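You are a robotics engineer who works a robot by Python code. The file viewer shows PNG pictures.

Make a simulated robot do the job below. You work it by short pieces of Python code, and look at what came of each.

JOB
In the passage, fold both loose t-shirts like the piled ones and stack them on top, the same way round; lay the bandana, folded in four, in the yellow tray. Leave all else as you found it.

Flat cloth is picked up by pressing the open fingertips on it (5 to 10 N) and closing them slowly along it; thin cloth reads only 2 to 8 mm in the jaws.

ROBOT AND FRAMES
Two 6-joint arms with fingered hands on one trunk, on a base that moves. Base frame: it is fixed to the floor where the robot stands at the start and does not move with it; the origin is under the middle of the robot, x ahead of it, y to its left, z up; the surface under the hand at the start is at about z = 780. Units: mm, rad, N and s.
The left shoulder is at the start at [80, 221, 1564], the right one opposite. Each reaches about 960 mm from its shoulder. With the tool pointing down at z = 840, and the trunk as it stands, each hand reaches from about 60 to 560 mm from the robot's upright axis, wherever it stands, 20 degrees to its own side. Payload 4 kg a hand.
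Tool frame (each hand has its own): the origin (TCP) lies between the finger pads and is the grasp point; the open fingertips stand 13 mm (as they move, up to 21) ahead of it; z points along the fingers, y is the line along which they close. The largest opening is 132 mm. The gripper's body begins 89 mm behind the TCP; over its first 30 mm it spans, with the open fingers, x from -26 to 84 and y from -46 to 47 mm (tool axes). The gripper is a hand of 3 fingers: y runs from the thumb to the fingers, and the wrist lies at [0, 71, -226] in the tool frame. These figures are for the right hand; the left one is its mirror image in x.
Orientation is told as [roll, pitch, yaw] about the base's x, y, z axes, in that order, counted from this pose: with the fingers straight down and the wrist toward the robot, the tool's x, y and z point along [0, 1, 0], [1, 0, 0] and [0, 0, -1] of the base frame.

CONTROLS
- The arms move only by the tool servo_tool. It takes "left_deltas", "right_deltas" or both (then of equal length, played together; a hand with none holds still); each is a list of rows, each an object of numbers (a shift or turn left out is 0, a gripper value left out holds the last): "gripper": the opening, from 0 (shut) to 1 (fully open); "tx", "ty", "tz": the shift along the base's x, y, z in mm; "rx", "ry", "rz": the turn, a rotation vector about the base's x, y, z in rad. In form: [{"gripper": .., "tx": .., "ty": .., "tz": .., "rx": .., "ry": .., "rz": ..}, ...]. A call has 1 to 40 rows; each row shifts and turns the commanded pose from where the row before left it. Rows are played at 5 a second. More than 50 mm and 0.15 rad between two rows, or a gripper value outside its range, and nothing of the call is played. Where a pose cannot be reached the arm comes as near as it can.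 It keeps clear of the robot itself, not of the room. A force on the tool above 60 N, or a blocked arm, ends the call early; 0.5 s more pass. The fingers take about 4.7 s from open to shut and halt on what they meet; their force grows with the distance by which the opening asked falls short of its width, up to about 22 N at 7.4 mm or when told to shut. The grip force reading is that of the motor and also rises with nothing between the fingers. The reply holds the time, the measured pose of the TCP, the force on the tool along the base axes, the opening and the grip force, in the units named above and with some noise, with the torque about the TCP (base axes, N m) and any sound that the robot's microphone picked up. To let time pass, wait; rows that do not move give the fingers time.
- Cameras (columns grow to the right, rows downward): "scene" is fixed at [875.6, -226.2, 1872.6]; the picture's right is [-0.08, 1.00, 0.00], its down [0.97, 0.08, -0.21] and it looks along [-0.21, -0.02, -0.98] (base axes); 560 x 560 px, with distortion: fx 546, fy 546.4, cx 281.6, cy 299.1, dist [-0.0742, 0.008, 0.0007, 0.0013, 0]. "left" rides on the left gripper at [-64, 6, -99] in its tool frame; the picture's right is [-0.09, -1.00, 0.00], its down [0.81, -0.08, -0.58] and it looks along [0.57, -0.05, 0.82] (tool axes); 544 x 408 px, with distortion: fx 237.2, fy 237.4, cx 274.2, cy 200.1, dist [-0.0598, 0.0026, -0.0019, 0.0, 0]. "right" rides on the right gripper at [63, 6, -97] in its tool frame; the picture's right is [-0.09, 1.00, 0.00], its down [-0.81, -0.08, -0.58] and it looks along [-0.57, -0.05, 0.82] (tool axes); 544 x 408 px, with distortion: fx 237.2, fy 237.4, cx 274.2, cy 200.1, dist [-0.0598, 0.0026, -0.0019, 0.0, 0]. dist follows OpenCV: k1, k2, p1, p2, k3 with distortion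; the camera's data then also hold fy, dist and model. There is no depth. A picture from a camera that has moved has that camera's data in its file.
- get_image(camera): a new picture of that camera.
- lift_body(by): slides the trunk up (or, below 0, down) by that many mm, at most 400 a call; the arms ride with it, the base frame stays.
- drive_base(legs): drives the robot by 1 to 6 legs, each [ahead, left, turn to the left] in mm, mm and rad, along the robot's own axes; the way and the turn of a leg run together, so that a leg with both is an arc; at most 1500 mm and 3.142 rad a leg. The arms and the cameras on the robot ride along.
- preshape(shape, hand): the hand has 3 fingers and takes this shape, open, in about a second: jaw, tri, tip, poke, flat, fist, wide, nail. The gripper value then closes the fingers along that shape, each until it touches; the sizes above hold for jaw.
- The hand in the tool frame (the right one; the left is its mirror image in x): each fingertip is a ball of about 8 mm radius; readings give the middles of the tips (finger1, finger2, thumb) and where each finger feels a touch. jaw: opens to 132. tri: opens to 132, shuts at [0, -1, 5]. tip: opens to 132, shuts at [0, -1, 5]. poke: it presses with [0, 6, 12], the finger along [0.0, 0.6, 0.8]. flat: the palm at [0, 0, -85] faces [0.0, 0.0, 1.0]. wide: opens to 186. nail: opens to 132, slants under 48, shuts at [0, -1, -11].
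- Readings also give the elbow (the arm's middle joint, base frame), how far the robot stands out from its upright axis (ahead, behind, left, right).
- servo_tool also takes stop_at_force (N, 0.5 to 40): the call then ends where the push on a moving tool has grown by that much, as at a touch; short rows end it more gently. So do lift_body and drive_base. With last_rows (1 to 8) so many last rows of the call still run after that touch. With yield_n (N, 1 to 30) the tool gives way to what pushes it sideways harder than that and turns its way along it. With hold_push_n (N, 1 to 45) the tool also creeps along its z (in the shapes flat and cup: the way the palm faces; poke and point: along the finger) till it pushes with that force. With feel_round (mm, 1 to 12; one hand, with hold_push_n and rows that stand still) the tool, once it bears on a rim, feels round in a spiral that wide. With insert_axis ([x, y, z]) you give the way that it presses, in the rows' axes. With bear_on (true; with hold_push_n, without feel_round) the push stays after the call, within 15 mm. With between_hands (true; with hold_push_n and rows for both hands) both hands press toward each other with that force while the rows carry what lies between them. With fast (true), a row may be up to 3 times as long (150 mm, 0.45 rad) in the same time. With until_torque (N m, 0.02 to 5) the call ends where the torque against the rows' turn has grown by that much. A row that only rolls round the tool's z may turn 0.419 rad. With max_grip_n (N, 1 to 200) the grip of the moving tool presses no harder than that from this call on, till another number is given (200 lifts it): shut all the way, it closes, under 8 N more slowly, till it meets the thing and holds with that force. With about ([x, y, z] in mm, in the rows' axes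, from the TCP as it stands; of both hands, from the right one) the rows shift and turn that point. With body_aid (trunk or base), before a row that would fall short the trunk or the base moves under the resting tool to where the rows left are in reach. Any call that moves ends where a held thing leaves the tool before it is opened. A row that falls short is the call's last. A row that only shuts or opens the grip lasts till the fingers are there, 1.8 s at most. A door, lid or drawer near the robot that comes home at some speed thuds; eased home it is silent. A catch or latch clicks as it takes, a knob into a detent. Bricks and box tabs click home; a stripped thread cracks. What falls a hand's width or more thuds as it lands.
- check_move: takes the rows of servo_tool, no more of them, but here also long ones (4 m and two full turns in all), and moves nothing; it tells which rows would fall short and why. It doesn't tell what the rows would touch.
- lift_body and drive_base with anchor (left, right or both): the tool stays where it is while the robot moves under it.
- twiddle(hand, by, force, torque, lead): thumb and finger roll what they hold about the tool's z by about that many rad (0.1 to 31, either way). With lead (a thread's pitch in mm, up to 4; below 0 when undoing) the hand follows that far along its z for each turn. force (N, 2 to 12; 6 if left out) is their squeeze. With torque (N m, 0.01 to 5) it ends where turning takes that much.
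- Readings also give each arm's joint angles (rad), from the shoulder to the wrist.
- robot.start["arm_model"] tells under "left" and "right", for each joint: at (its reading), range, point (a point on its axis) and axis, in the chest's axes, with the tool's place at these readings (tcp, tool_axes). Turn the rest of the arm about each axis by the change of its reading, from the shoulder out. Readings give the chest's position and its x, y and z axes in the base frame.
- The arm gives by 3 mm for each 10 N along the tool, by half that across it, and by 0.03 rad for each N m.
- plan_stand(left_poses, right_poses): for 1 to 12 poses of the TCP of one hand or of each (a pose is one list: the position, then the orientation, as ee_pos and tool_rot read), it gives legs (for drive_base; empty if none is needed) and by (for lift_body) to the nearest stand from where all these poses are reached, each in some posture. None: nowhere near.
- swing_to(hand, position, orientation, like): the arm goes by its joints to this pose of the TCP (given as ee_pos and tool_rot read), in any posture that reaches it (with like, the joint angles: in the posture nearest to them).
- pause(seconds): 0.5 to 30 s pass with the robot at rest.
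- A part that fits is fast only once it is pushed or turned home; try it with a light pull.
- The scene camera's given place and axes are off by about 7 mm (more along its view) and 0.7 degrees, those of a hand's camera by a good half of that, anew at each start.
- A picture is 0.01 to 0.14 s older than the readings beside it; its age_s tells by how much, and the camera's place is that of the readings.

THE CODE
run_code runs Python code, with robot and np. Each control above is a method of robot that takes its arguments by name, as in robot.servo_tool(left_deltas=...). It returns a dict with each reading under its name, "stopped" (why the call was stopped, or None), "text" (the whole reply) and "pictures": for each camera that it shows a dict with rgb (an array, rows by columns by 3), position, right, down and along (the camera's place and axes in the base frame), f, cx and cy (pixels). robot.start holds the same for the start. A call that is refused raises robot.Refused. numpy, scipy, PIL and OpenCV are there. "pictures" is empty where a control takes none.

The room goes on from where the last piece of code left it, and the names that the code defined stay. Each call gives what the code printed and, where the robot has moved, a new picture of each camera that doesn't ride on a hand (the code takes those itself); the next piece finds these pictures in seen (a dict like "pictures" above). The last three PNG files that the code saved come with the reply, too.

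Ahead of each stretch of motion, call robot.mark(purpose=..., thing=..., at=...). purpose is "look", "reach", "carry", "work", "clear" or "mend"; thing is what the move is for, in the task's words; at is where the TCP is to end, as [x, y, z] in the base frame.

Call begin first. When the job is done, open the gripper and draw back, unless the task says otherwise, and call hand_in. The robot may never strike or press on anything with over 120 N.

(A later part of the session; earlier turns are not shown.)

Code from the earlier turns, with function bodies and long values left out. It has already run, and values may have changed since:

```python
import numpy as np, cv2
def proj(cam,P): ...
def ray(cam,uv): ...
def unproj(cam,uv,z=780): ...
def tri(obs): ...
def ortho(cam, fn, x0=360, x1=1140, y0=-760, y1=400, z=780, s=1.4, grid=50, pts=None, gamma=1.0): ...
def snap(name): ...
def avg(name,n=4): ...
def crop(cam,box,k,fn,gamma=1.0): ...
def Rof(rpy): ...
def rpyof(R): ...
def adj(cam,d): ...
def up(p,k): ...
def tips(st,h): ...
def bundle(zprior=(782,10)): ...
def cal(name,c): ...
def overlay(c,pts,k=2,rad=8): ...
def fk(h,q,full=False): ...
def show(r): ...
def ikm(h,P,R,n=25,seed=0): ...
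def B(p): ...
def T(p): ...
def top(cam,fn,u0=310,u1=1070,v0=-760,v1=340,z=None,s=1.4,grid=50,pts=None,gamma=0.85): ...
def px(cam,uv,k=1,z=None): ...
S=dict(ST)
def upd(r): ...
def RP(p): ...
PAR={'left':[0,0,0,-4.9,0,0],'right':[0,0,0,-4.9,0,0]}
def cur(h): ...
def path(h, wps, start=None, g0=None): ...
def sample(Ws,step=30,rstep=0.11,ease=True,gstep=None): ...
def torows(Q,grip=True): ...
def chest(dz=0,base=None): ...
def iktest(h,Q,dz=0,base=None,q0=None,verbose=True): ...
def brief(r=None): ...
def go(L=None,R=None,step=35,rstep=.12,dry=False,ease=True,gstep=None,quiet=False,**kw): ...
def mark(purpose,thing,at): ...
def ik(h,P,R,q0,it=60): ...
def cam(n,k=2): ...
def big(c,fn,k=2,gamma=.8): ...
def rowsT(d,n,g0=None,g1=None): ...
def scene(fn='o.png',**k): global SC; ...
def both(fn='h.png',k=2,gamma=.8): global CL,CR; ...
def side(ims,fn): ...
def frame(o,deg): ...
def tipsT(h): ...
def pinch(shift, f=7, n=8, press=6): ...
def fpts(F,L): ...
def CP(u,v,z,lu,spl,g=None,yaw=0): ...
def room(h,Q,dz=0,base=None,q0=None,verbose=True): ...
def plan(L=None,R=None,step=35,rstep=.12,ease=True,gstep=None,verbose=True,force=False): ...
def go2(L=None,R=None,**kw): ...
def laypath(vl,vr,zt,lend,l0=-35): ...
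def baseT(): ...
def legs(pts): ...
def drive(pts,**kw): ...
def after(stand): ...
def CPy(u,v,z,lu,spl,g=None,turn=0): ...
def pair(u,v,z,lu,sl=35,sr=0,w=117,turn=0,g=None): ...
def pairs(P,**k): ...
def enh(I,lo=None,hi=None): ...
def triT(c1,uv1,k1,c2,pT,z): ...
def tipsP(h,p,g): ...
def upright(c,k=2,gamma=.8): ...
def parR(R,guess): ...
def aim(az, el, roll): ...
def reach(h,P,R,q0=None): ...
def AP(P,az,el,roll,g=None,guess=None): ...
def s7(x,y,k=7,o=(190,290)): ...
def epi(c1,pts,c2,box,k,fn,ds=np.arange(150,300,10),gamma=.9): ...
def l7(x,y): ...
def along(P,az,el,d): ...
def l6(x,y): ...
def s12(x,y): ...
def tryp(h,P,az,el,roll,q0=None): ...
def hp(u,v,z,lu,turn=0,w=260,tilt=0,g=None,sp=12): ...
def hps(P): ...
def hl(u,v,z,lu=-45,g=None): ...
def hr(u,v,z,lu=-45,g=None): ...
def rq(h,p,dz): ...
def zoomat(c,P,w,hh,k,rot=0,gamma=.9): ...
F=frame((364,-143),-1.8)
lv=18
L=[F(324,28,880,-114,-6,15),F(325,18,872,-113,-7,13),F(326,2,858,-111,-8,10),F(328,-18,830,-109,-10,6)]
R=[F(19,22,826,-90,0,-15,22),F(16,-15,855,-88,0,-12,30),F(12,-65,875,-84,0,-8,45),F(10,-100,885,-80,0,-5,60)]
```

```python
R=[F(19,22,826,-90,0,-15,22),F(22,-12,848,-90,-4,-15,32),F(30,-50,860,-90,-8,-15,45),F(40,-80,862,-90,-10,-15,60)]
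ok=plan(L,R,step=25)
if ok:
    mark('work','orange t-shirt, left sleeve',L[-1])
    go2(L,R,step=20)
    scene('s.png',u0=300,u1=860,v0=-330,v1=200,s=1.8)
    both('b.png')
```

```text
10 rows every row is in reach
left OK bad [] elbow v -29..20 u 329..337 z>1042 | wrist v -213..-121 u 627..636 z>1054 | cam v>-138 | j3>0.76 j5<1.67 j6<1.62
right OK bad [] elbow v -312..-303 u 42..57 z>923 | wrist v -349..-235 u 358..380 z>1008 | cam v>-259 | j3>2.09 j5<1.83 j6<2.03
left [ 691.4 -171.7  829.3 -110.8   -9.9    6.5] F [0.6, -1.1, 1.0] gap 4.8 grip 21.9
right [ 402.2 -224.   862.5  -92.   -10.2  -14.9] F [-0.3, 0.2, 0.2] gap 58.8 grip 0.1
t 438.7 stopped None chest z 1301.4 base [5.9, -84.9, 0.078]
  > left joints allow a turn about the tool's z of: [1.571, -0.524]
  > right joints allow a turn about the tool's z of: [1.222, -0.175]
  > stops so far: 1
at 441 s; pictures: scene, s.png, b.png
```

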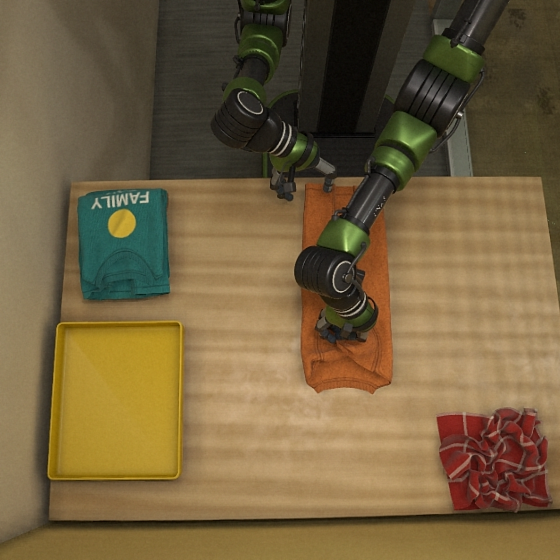

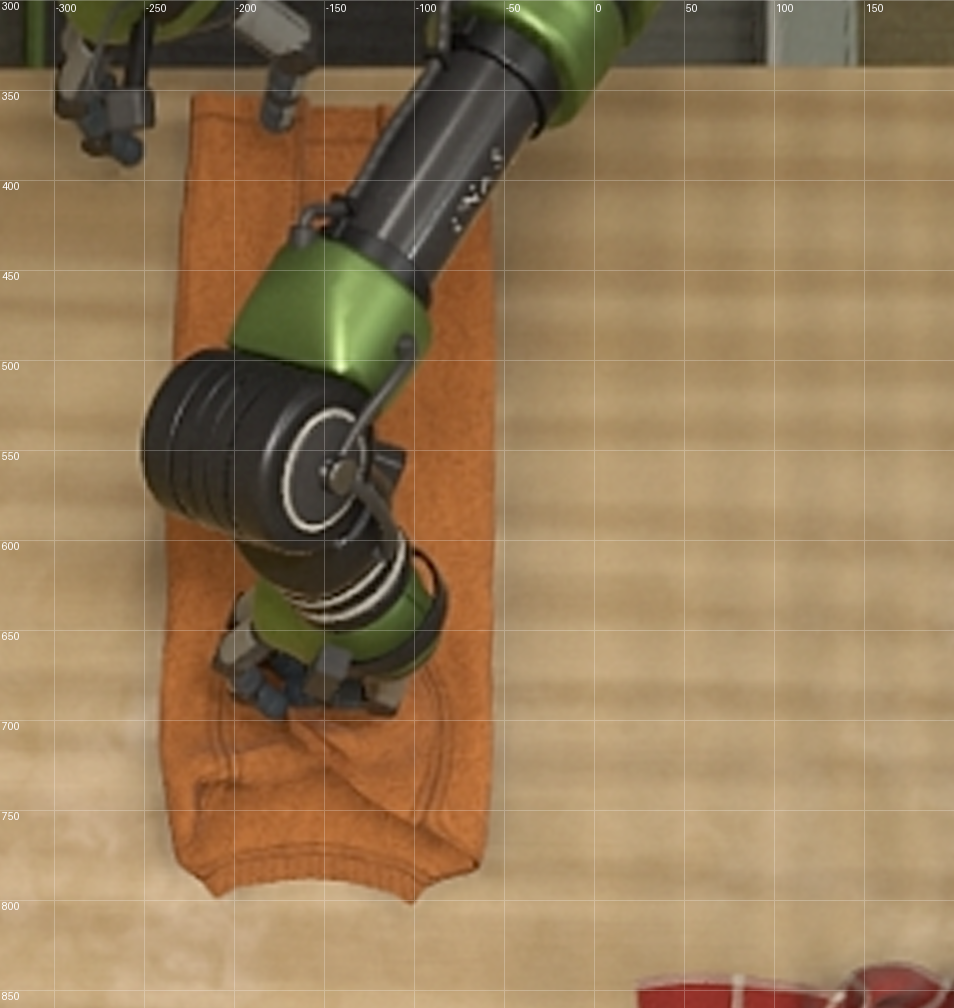

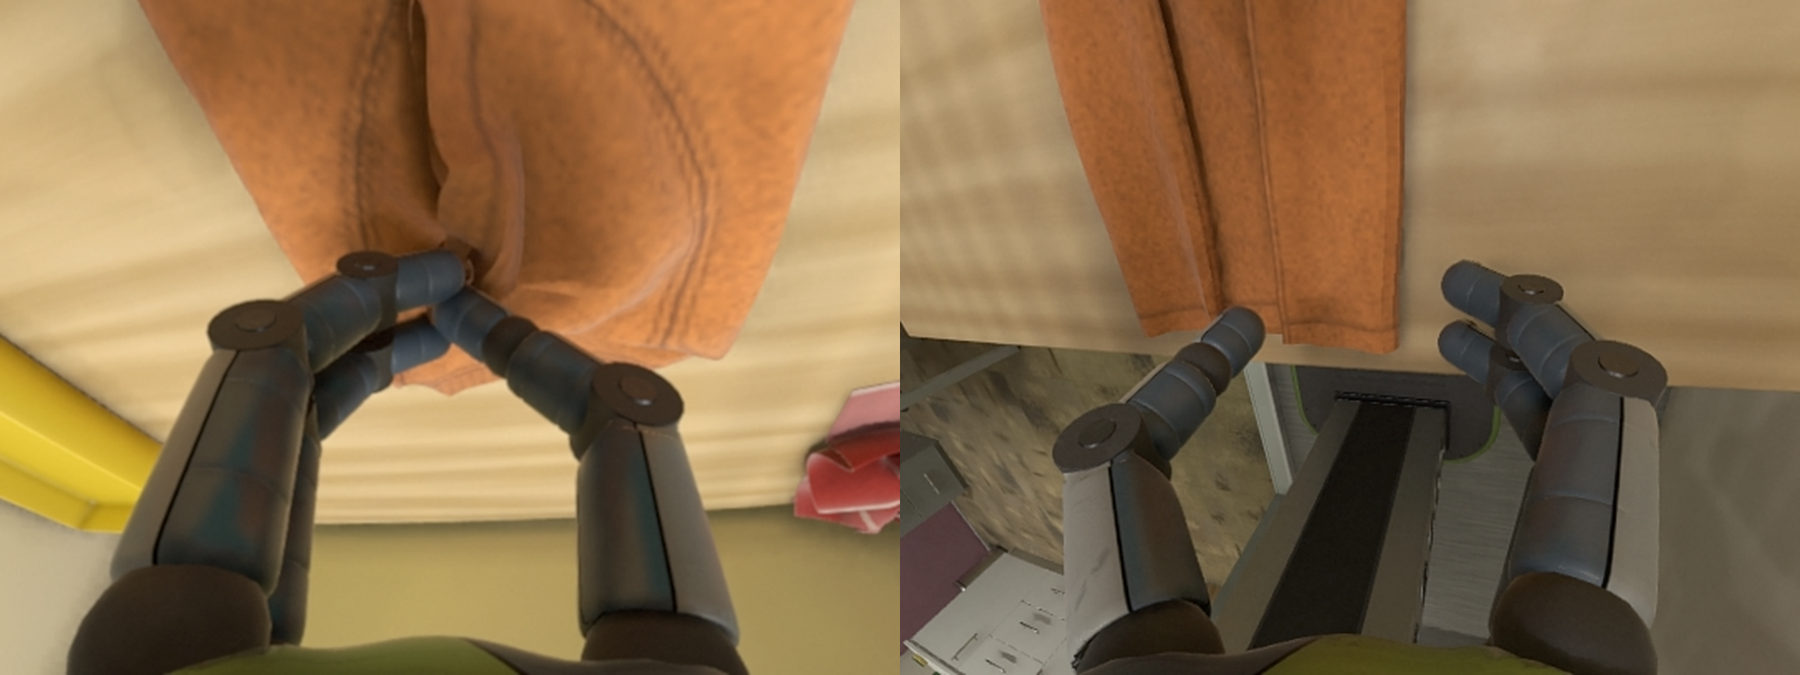

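```python
L=[F(330,-33,822,-107,-11,3),F(332,-46,817,-105,-12,0)]
if plan(L,None,step=15):
    go2(L,None,step=12)
    scene('s.png',u0=300,u1=860,v0=-330,v1=200,s=1.8)
    both('b.png')
```

```text
5 rows left hand would fall short: row 5 (row 5: the arm is stretched; short by 3.0 mm and 0.017 rad; the last pose is in reach with the trunk moved by -50.0 mm; with body_aid the robot looks for a place from which the rows are in reach)
left OK bad [(4, 4, np.float64(0.0)), (5, 9, np.float64(0.01))] elbow v -79..-29 u 337..372 z>1079 | wrist v -261..-212 u 622..627 z>1037 | cam v>-181 | j3>0.03 j5<1.57 j6<1.31
at 441 s; pictures: scene
```

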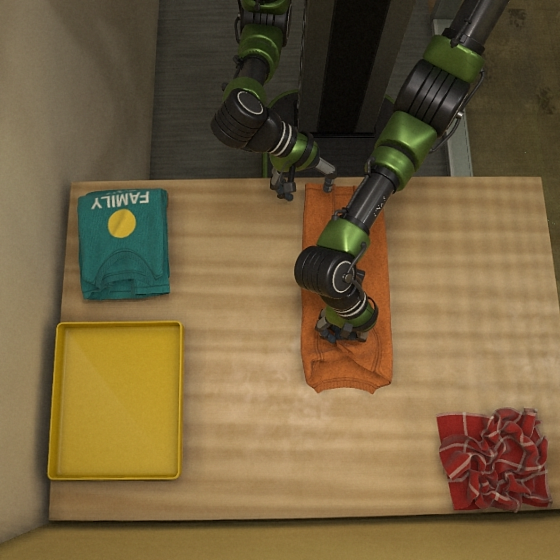

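```python
L=[F(330,-33,822,-107,-14,5),F(331,-46,817,-105,-18,3)]
if plan(L,None,step=15):
    go2(L,None,step=12)
    scene('s.png',u0=300,u1=860,v0=-330,v1=200,s=1.8)
    both('b.png')
```

```text
5 rows every row is in reach
left OK bad [] elbow v -53..-29 u 332..337 z>1079 | wrist v -253..-212 u 604..627 z>1029 | cam v>-177 | j3>0.61 j5<1.57 j6<1.31
left [ 693.7 -199.7  817.7 -106.7  -17.9    3.3] F [0.7, -1.5, 0.9] gap 4.8 grip 21.7
right [ 401.9 -223.9  862.7  -92.   -10.2  -14.9] F [-0.2, 0.3, -0.1] gap 58.8 grip 0.1
t 442.7 stopped None chest z 1301.4 base [5.9, -84.9, 0.078]
  > left joints allow a turn about the tool's z of: [1.745, -0.349]
  > stops so far: 1
at 443 s; pictures: scene, s.png, b.png
```

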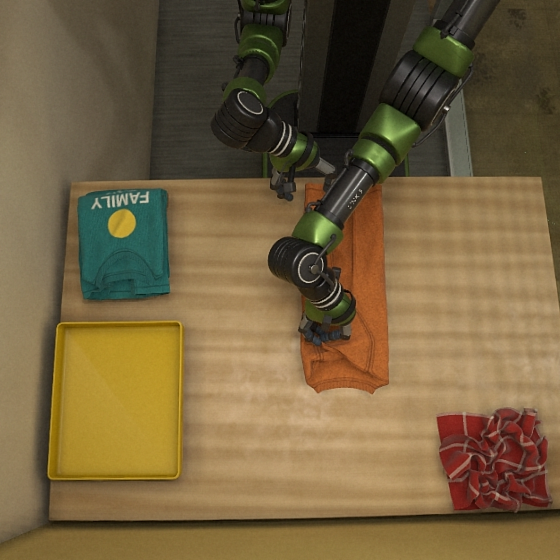

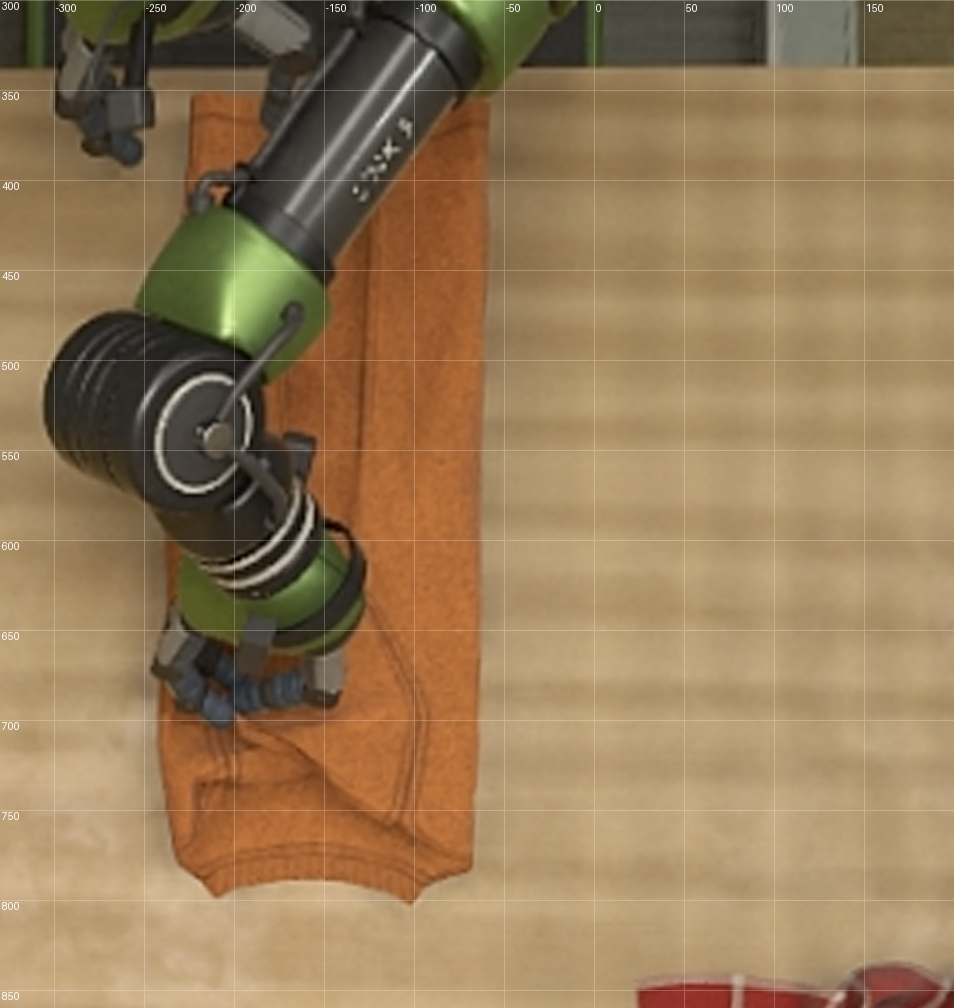

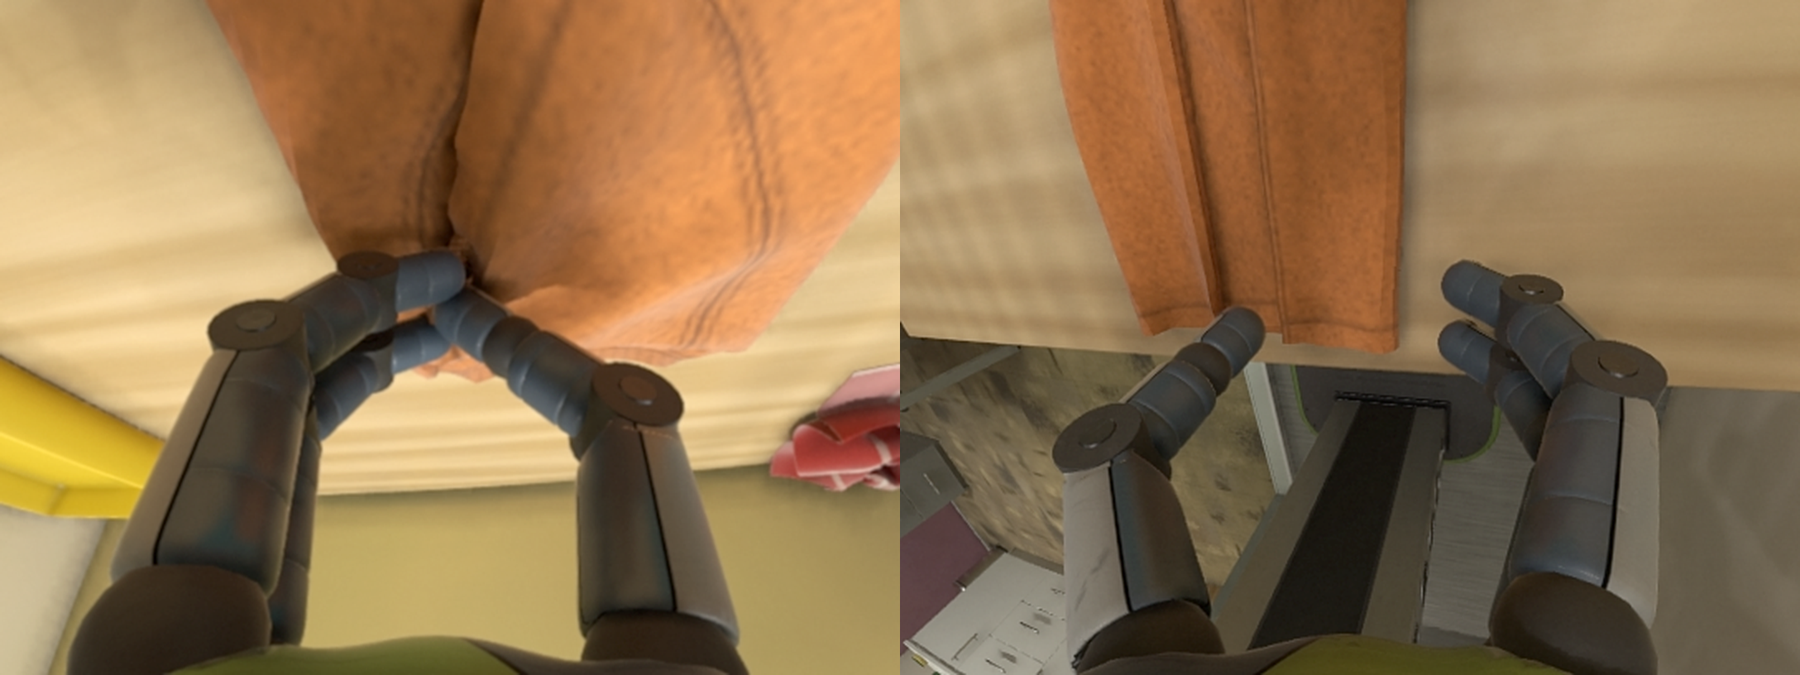

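```python
mark('clear','orange t-shirt, left sleeve',[693,-203,1020])
go2([F(331,-49,817,-105,-18,3,20)],None,gstep=5,quiet=True)
r=upd(robot.lift_body(by=202))
for h in('left','right'): PAR[h]=list(cur(h))
brief(r)
scene('s.png',u0=300,u1=860,v0=-330,v1=200,s=1.8)
both('b.png')
```

```text
left [ 692.9 -201.5 1017.8 -106.7  -17.7    3.6] F [0.4, -1.6, 0.4] gap 19.7 grip 0.1
right [ 401.7 -223.5 1063.4  -91.9  -10.2  -14.9] F [0.2, -0.1, -0.2] gap 58.8 grip 0.0
t 447.2 stopped None chest z 1503.9 base [5.9, -84.9, 0.078]
  > stops so far: 1
at 447 s; pictures: scene, s.png, b.png
```

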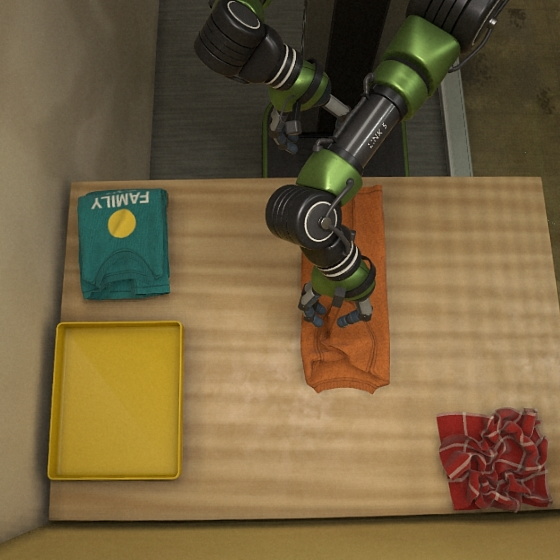

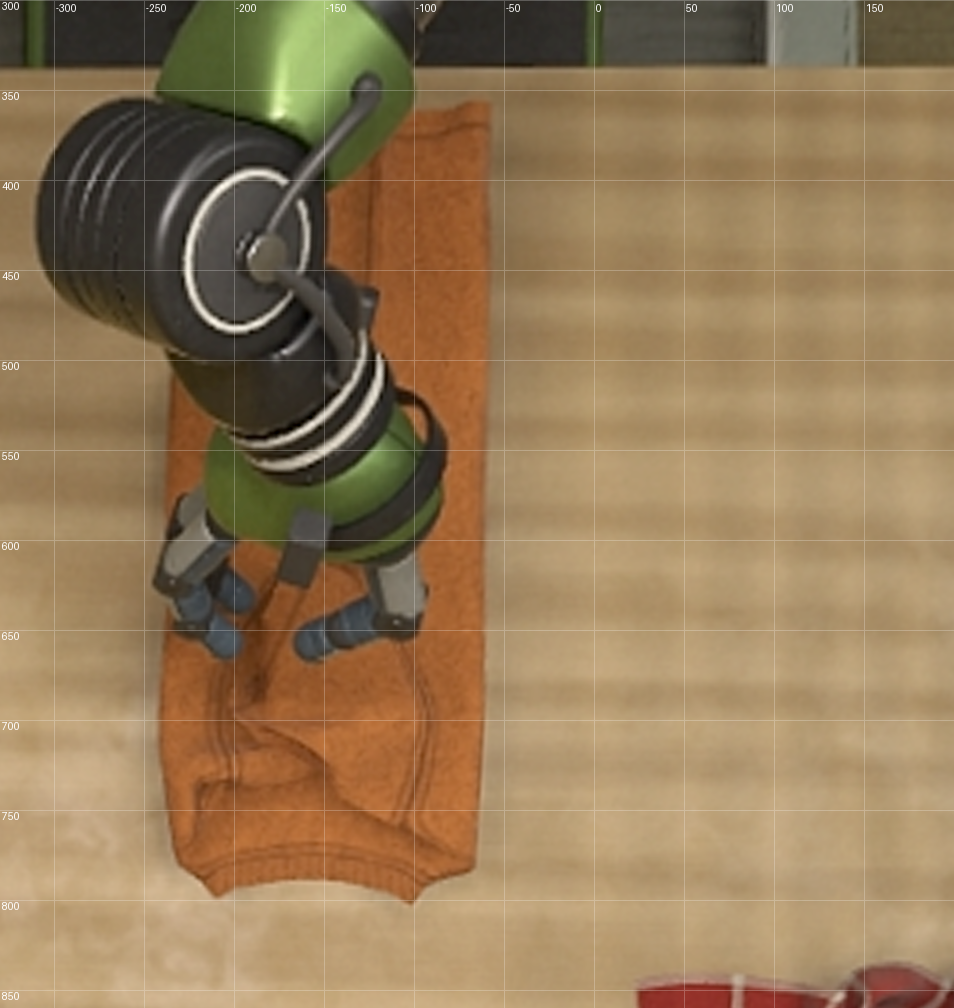

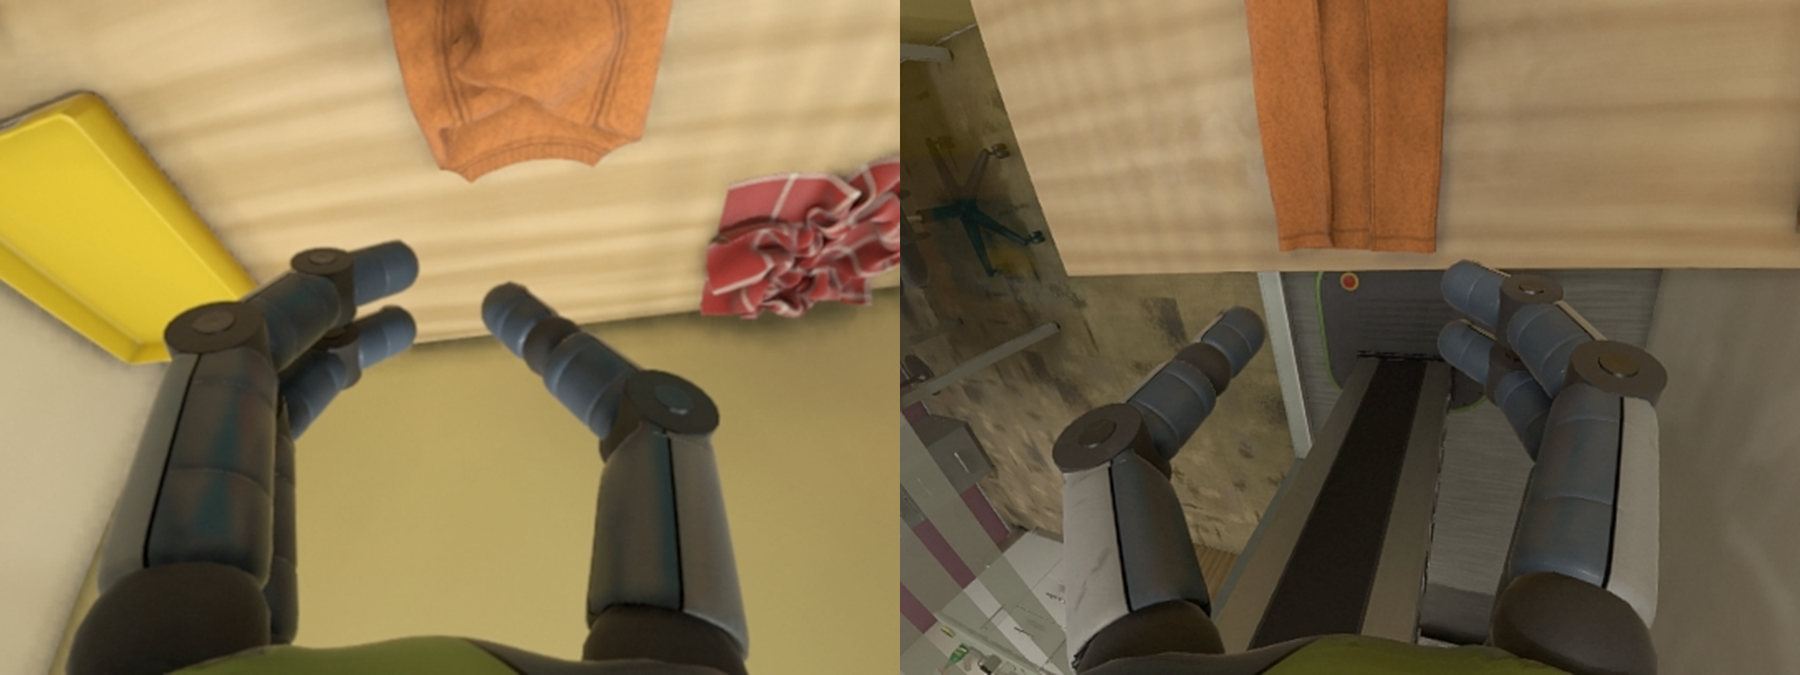

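```python
Lw=CP(300,20,880,-50,18,54)
L=[[600,-70,1010,-85,-20,8,30],[470,20,980,-50,-30,14,45],[360,30,930,-20,-42,18,54],Lw]
R=[[410,-235,1030,-92,-10,-14,70],[440,-215,960,-92,-6,-10,90],[475,-165,880,-92,-2,-4,106],F(125,0,812,-90,0,0,110)]
print(Lw)
print(plan(L,R,step=40,rstep=.14))
```

```text
[300, 20, 880, np.float64(-8.447922152826369), np.float64(-48.16129447735194), np.float64(20.42773537793361), 54]
17 rows every row is in reach
left OK bad [] elbow v -55..218 u -116..333 z>1125 | wrist v -255..90 u 181..604 z>1072 | cam v>-179 | j3>0.58 j5<1.97 j6<1.13
right OK bad [] elbow v -308..-289 u 46..165 z>1125 | wrist v -358..-218 u 362..487 z>1038 | cam v>-269 | j3>1.25 j5<1.83 j6<1.81
True
at 447 s; pictures: scene
```

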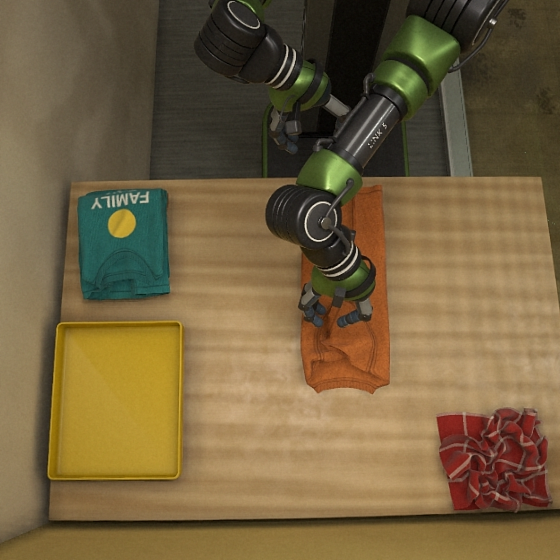

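```python
mark('reach','orange t-shirt, press to slide',R[-1])
go2(L,R,step=40,rstep=.14)
scene('s.png',u0=300,u1=860,v0=-330,v1=200,s=1.8)
both('b.png')
print(tipsT('right'))
```

```text
left [301.6  19.2 880.1  -8.4 -48.   20.1] F [2.9, -2.6, 1.7] gap 52.7 grip 0.1
right [ 489.1 -147.5  813.1  -91.8   -0.2    0.3] F [0.7, 0.2, -0.4] gap 111.2 grip 0.1
t 452.0 stopped None chest z 1503.4 base [5.9, -84.9, 0.078]
  > left joints allow a turn about the tool's z of: [3.316, -1.047]
  > right joints allow a turn about the tool's z of: [1.047, -4.887]
  > stops so far: 1
[[ 498.928 -209.987  807.646]
 [ 475.794 -210.757  806.884]
 [ 490.31   -84.248  807.781]]
at 452 s; pictures: scene, s.png, b.png
```

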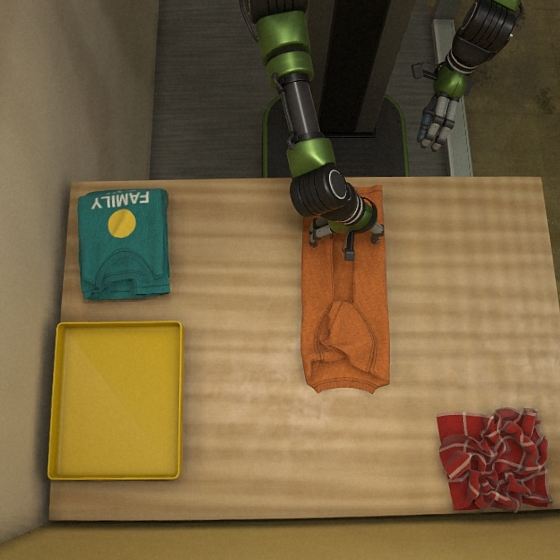

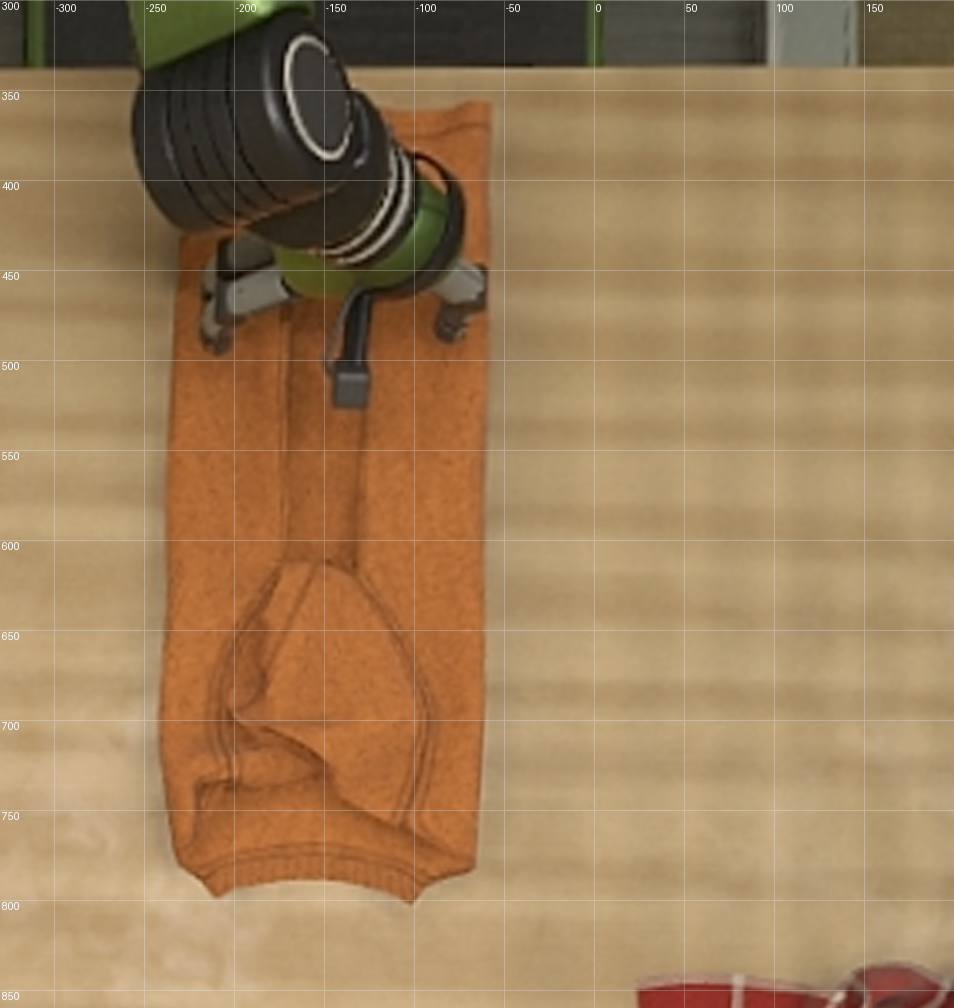

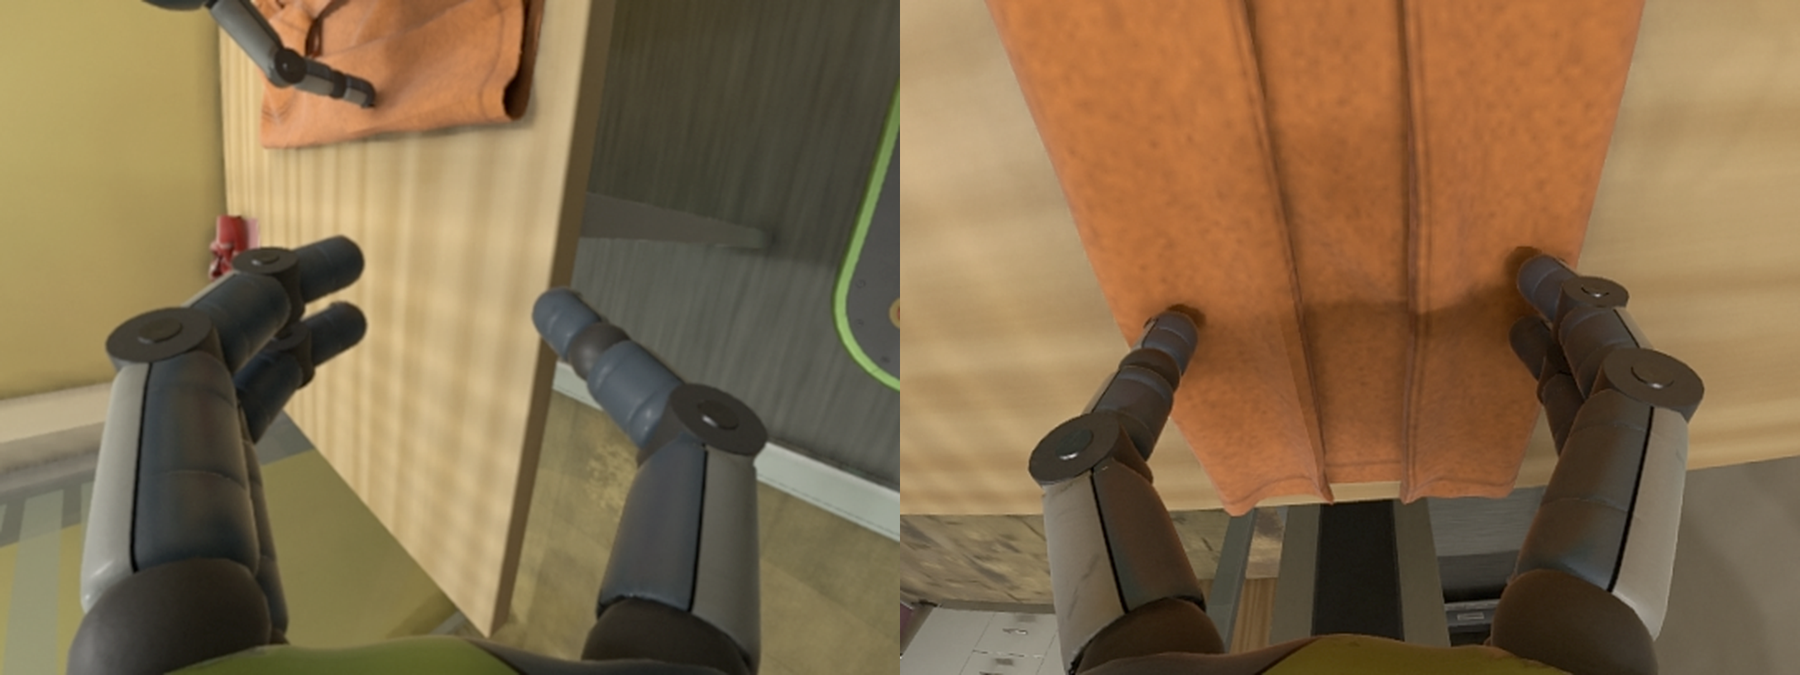

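```python
for vc in (-143,-120,-100):
    print('vc',vc)
    for (u,z,lu) in ((288,790,-62),(327,786,-62),(305,990,-35),(420,1010,-39),(560,950,-30),(690,820,-18),(730,812,-15)):
        a=CP(u,vc+58,z,lu,18,0);b=CP(u,vc-58,z,lu,-14,0)
        print(u,z,lu,rq('left',a,0),'|',rq('right',b,0))
```

```text
vc -143
288 790 -62 1.53/0.76 | 1.61/0.60
327 786 -62 1.49/0.71 | 1.58/0.61
305 990 -35 2.28/1.78 | 2.38/1.84
420 1010 -39 2.14/1.87 | 2.23/1.95
560 950 -30 1.54/1.86 | 1.63/1.95
690 820 -18     -     |     -    
730 812 -15     -     |     -    
vc -120
288 790 -62 1.55/0.73 | 1.60/0.66
327 786 -62 1.51/0.68 | 1.56/0.63
305 990 -35 2.31/1.78 | 2.37/1.83
420 1010 -39 2.17/1.88 | 2.22/1.93
560 950 -30 1.57/1.88 | 1.62/1.94
690 820 -18     -     |     -    
730 812 -15     -     |     -    
vc -100
288 790 -62 1.57/0.69 | 1.59/0.71
327 786 -62 1.53/0.65 | 1.55/0.67
305 990 -35 2.33/1.79 | 2.35/1.82
420 1010 -39 2.18/1.89 | 2.21/1.92
560 950 -30 1.59/1.89 | 1.61/1.92
690 820 -18     -     |     -    
730 812 -15     -     |     -
at 452 s; pictures: none, as the robot has not moved
```

```python
for vc in (-143,-125):
  for dz in (0,-50,-100):
    for (u,z) in ((650,870),(695,820),(730,812)):
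        print(vc,dz,u,z,[ (lu,rq('left',CP(u,vc+58,z,lu,18,0),dz).strip(),rq('right',CP(u,vc-58,z,lu,-14,0),dz).strip()) for lu in (-15,-22,-28,-35,-42)])
```

```text
-143 0 650 870 [(-15, '-', '0.53/1.68'), (-22, '0.62/1.55', '0.81/1.68'), (-28, '0.81/1.52', '0.95/1.63'), (-35, '0.95/1.45', '1.08/1.54'), (-42, '1.05/1.34', '1.16/1.43')]
-143 0 695 820 [(-15, '-', '-'), (-22, '-', '-'), (-28, '-', '-'), (-35, '-', '0.26/1.10'), (-42, '-', '0.60/1.12')]
-143 0 730 812 [(-15, '-', '-'), (-22, '-', '-'), (-28, '-', '-'), (-35, '-', '-'), (-42, '-', '-')]
-143 -50 650 870 [(-15, '0.68/1.77', '0.85/1.90'), (-22, '0.90/1.75', '1.03/1.85'), (-28, '1.04/1.69', '1.15/1.79'), (-35, '1.15/1.61', '1.26/1.69'), (-42, '1.24/1.50', '1.34/1.58')]
-143 -50 695 820 [(-15, '-', '-'), (-22, '-', '-'), (-28, '-', '0.59/1.48'), (-35, '0.61/1.31', '0.80/1.44'), (-42, '0.77/1.25', '0.93/1.35')]
-143 -50 730 812 [(-15, '-', '-'), (-22, '-', '-'), (-28, '-', '-'), (-35, '-', '-'), (-42, '-', '0.60/1.20')]
-143 -100 650 870 [(-15, '0.91/1.95', '-'), (-22, '1.08/1.90', '1.19/2.00'), (-28, '1.20/1.84', '1.30/1.93'), (-35, '1.31/1.75', '1.40/1.84'), (-42, '1.39/1.65', '1.49/1.72')]
-143 -100 695 820 [(-15, '-', '-'), (-22, '0.45/1.56', '0.70/1.72'), (-28, '0.72/1.57', '0.88/1.69'), (-35, '0.90/1.52', '1.03/1.62'), (-42, '1.02/1.43', '1.14/1.52')]
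-143 -100 730 812 [(-15, '-', '-'), (-22, '-', '-'), (-28, '-', '0.48/1.50'), (-35, '0.53/1.35', '0.75/1.49'), (-42, '0.74/1.31', '0.90/1.42')]
-125 0 650 870 [(-15, '-', '0.50/1.66'), (-22, '0.67/1.58', '0.79/1.67'), (-28, '0.84/1.54', '0.94/1.62'), (-35, '0.98/1.46', '1.07/1.53'), (-42, '1.07/1.36', '1.15/1.42')]
-125 0 695 820 [(-15, '-', '-'), (-22, '-', '-'), (-28, '-', '-'), (-35, '-', '-'), (-42, '0.21/0.91', '0.58/1.11')]
-125 0 730 812 [(-15, '-', '-'), (-22, '-', '-'), (-28, '-', '-'), (-35, '-', '-'), (-42, '-', '-')]
-125 -50 650 870 [(-15, '0.72/1.80', '0.83/1.89'), (-22, '0.93/1.77', '1.02/1.84'), (-28, '1.06/1.71', '1.14/1.78'), (-35, '1.18/1.62', '1.25/1.68'), (-42, '1.26/1.52', '1.33/1.57')]
-125 -50 695 820 [(-15, '-', '-'), (-22, '-', '-'), (-28, '0.21/1.27', '0.57/1.46'), (-35, '0.65/1.34', '0.79/1.43'), (-42, '0.81/1.27', '0.92/1.34')]
-125 -50 730 812 [(-15, '-', '-'), (-22, '-', '-'), (-28, '-', '-'), (-35, '-', '-'), (-42, '0.21/0.99', '0.58/1.18')]
-125 -100 650 870 [(-15, '0.94/1.97', '-'), (-22, '1.11/1.92', '1.18/1.99'), (-28, '1.22/1.86', '1.29/1.92'), (-35, '1.33/1.77', '1.40/1.83'), (-42, '1.41/1.66', '1.48/1.71')]
-125 -100 695 820 [(-15, '-', '-'), (-22, '0.52/1.60', '0.68/1.70'), (-28, '0.76/1.60', '0.87/1.68'), (-35, '0.93/1.54', '1.02/1.61'), (-42, '1.04/1.45', '1.13/1.51')]
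-125 -100 730 812 [(-15, '-', '-'), (-22, '-', '-'), (-28, '-', '0.44/1.47'), (-35, '0.59/1.39', '0.73/1.48'), (-42, '0.78/1.33', '0.89/1.40')]
at 452 s; pictures: none, as the robot has not moved
```

```python
mark('work','orange t-shirt, slide hem over the table edge',[430,-135,803])
r=upd(robot.servo_tool(right_deltas=[{'gripper':110/132}]*5,hold_push_n=3.3))
print(cur('right'),S['right_contact_force'])
rows=rowsT([-60,14,0],8,110,110)
for x in rows: x['rz']=float(np.radians(1.6)/8)
r=upd(robot.servo_tool(right_deltas=rows,hold_push_n=3.3))
brief(r)
scene('s.png',u0=260,u1=820,v0=-330,v1=200,s=1.8)
both('b.png')
```

```text
[ 489.113 -147.217  806.9    -91.817   -0.163    0.292] [0.4, 0.2, -0.2]
left [301.4  19.2 880.1  -8.4 -48.   20.1] F [2.9, -2.6, 1.6] gap 52.7 grip 0.1
right [ 430.5 -133.6  797.1  -90.2   -0.4    0. ] F [2.2, 0.1, 2.1] gap 108.5 grip 0.1
t 455.4 stopped None chest z 1503.4 base [5.9, -84.9, 0.078]
  > right joints allow a turn about the tool's z of: [1.047, -5.061]
  > stops so far: 1
at 455 s; pictures: scene, s.png, b.png
```

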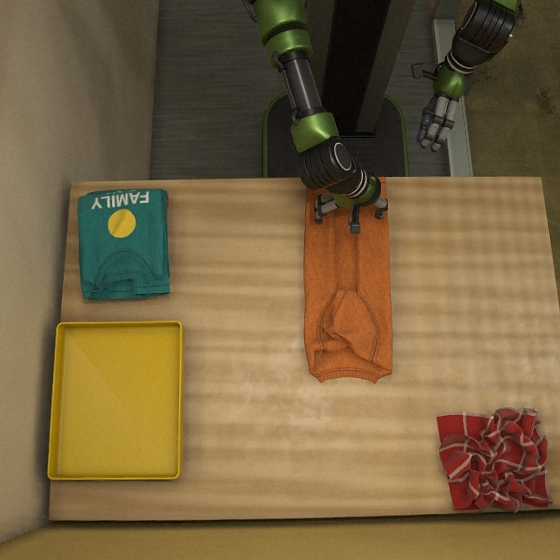

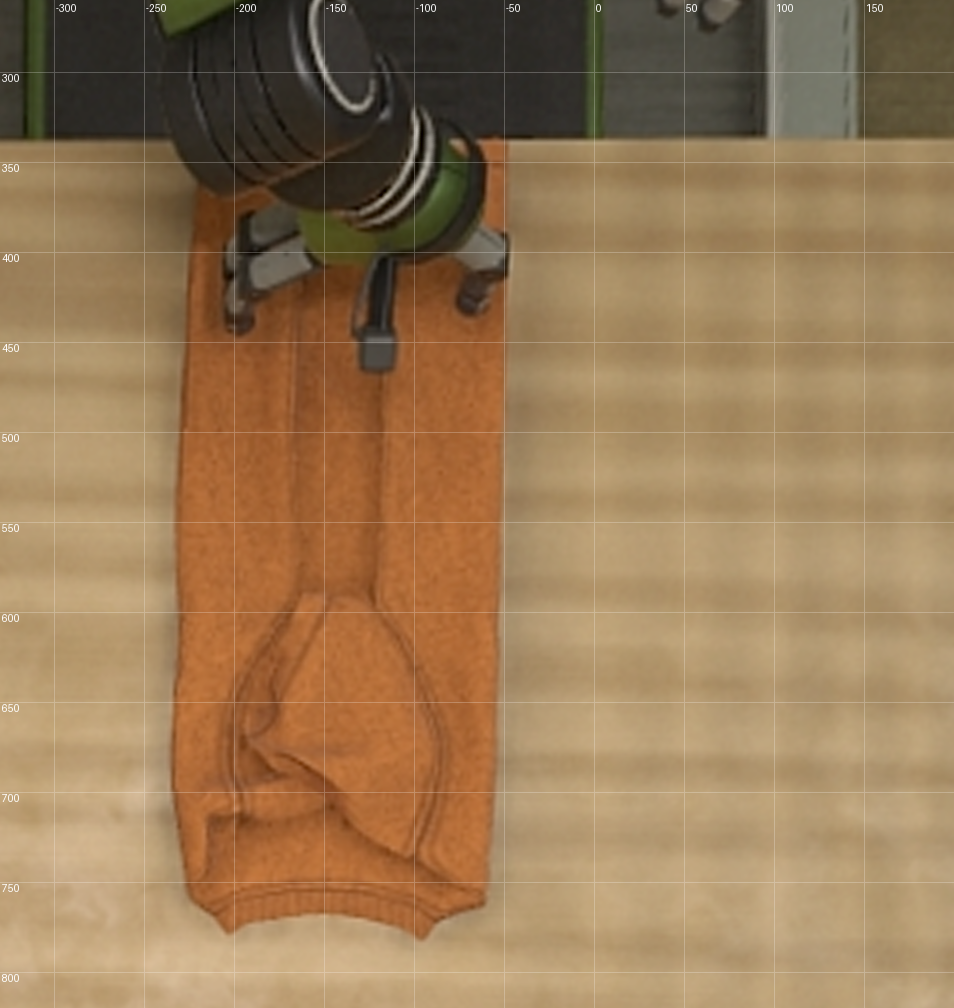

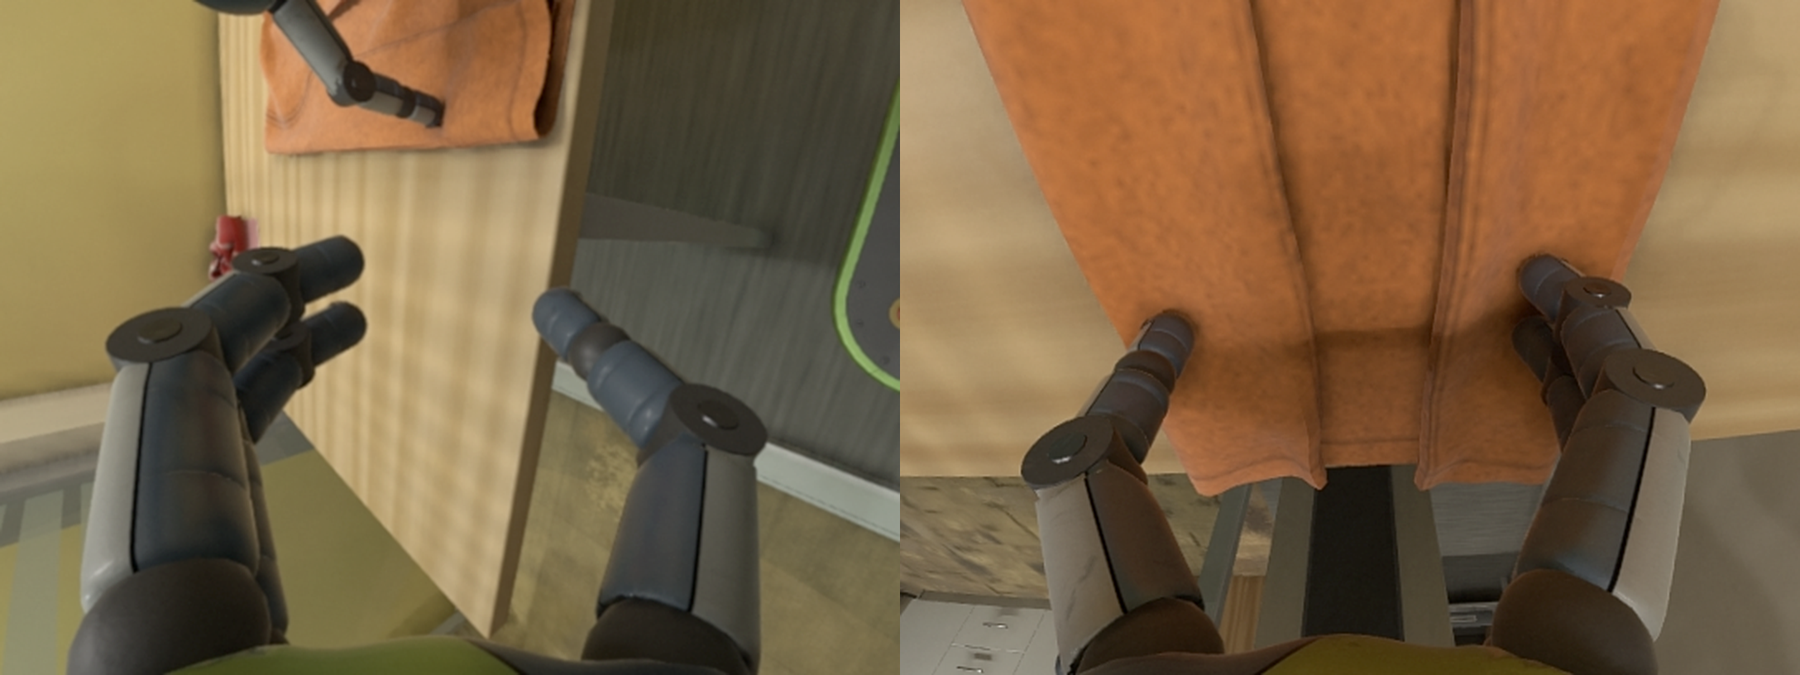

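```python
rows=rowsT([-38,6,0],6,110,110)
for x in rows: x['rz']=float(np.radians(1.2)/6)
r=upd(robot.servo_tool(right_deltas=[{'gripper':110/132}]+rows,hold_push_n=3.3))
brief(r)
scene('s.png',u0=260,u1=820,v0=-330,v1=200,s=1.8)
both('b.png')
```

```text
left [301.4  19.1 880.1  -8.4 -48.   20.1] F [2.8, -2.6, 1.6] gap 52.7 grip 0.2
right [ 392.8 -127.3  797.7  -89.3   -0.2    0.3] F [2.6, -0.5, 3.7] gap 98.9 grip 1.6
t 457.4 stopped None chest z 1503.4 base [5.9, -84.9, 0.078]
  > right joints allow a turn about the tool's z of: [0.873, -1.745]
  > stops so far: 1
at 457 s; pictures: scene, s.png, b.png
```

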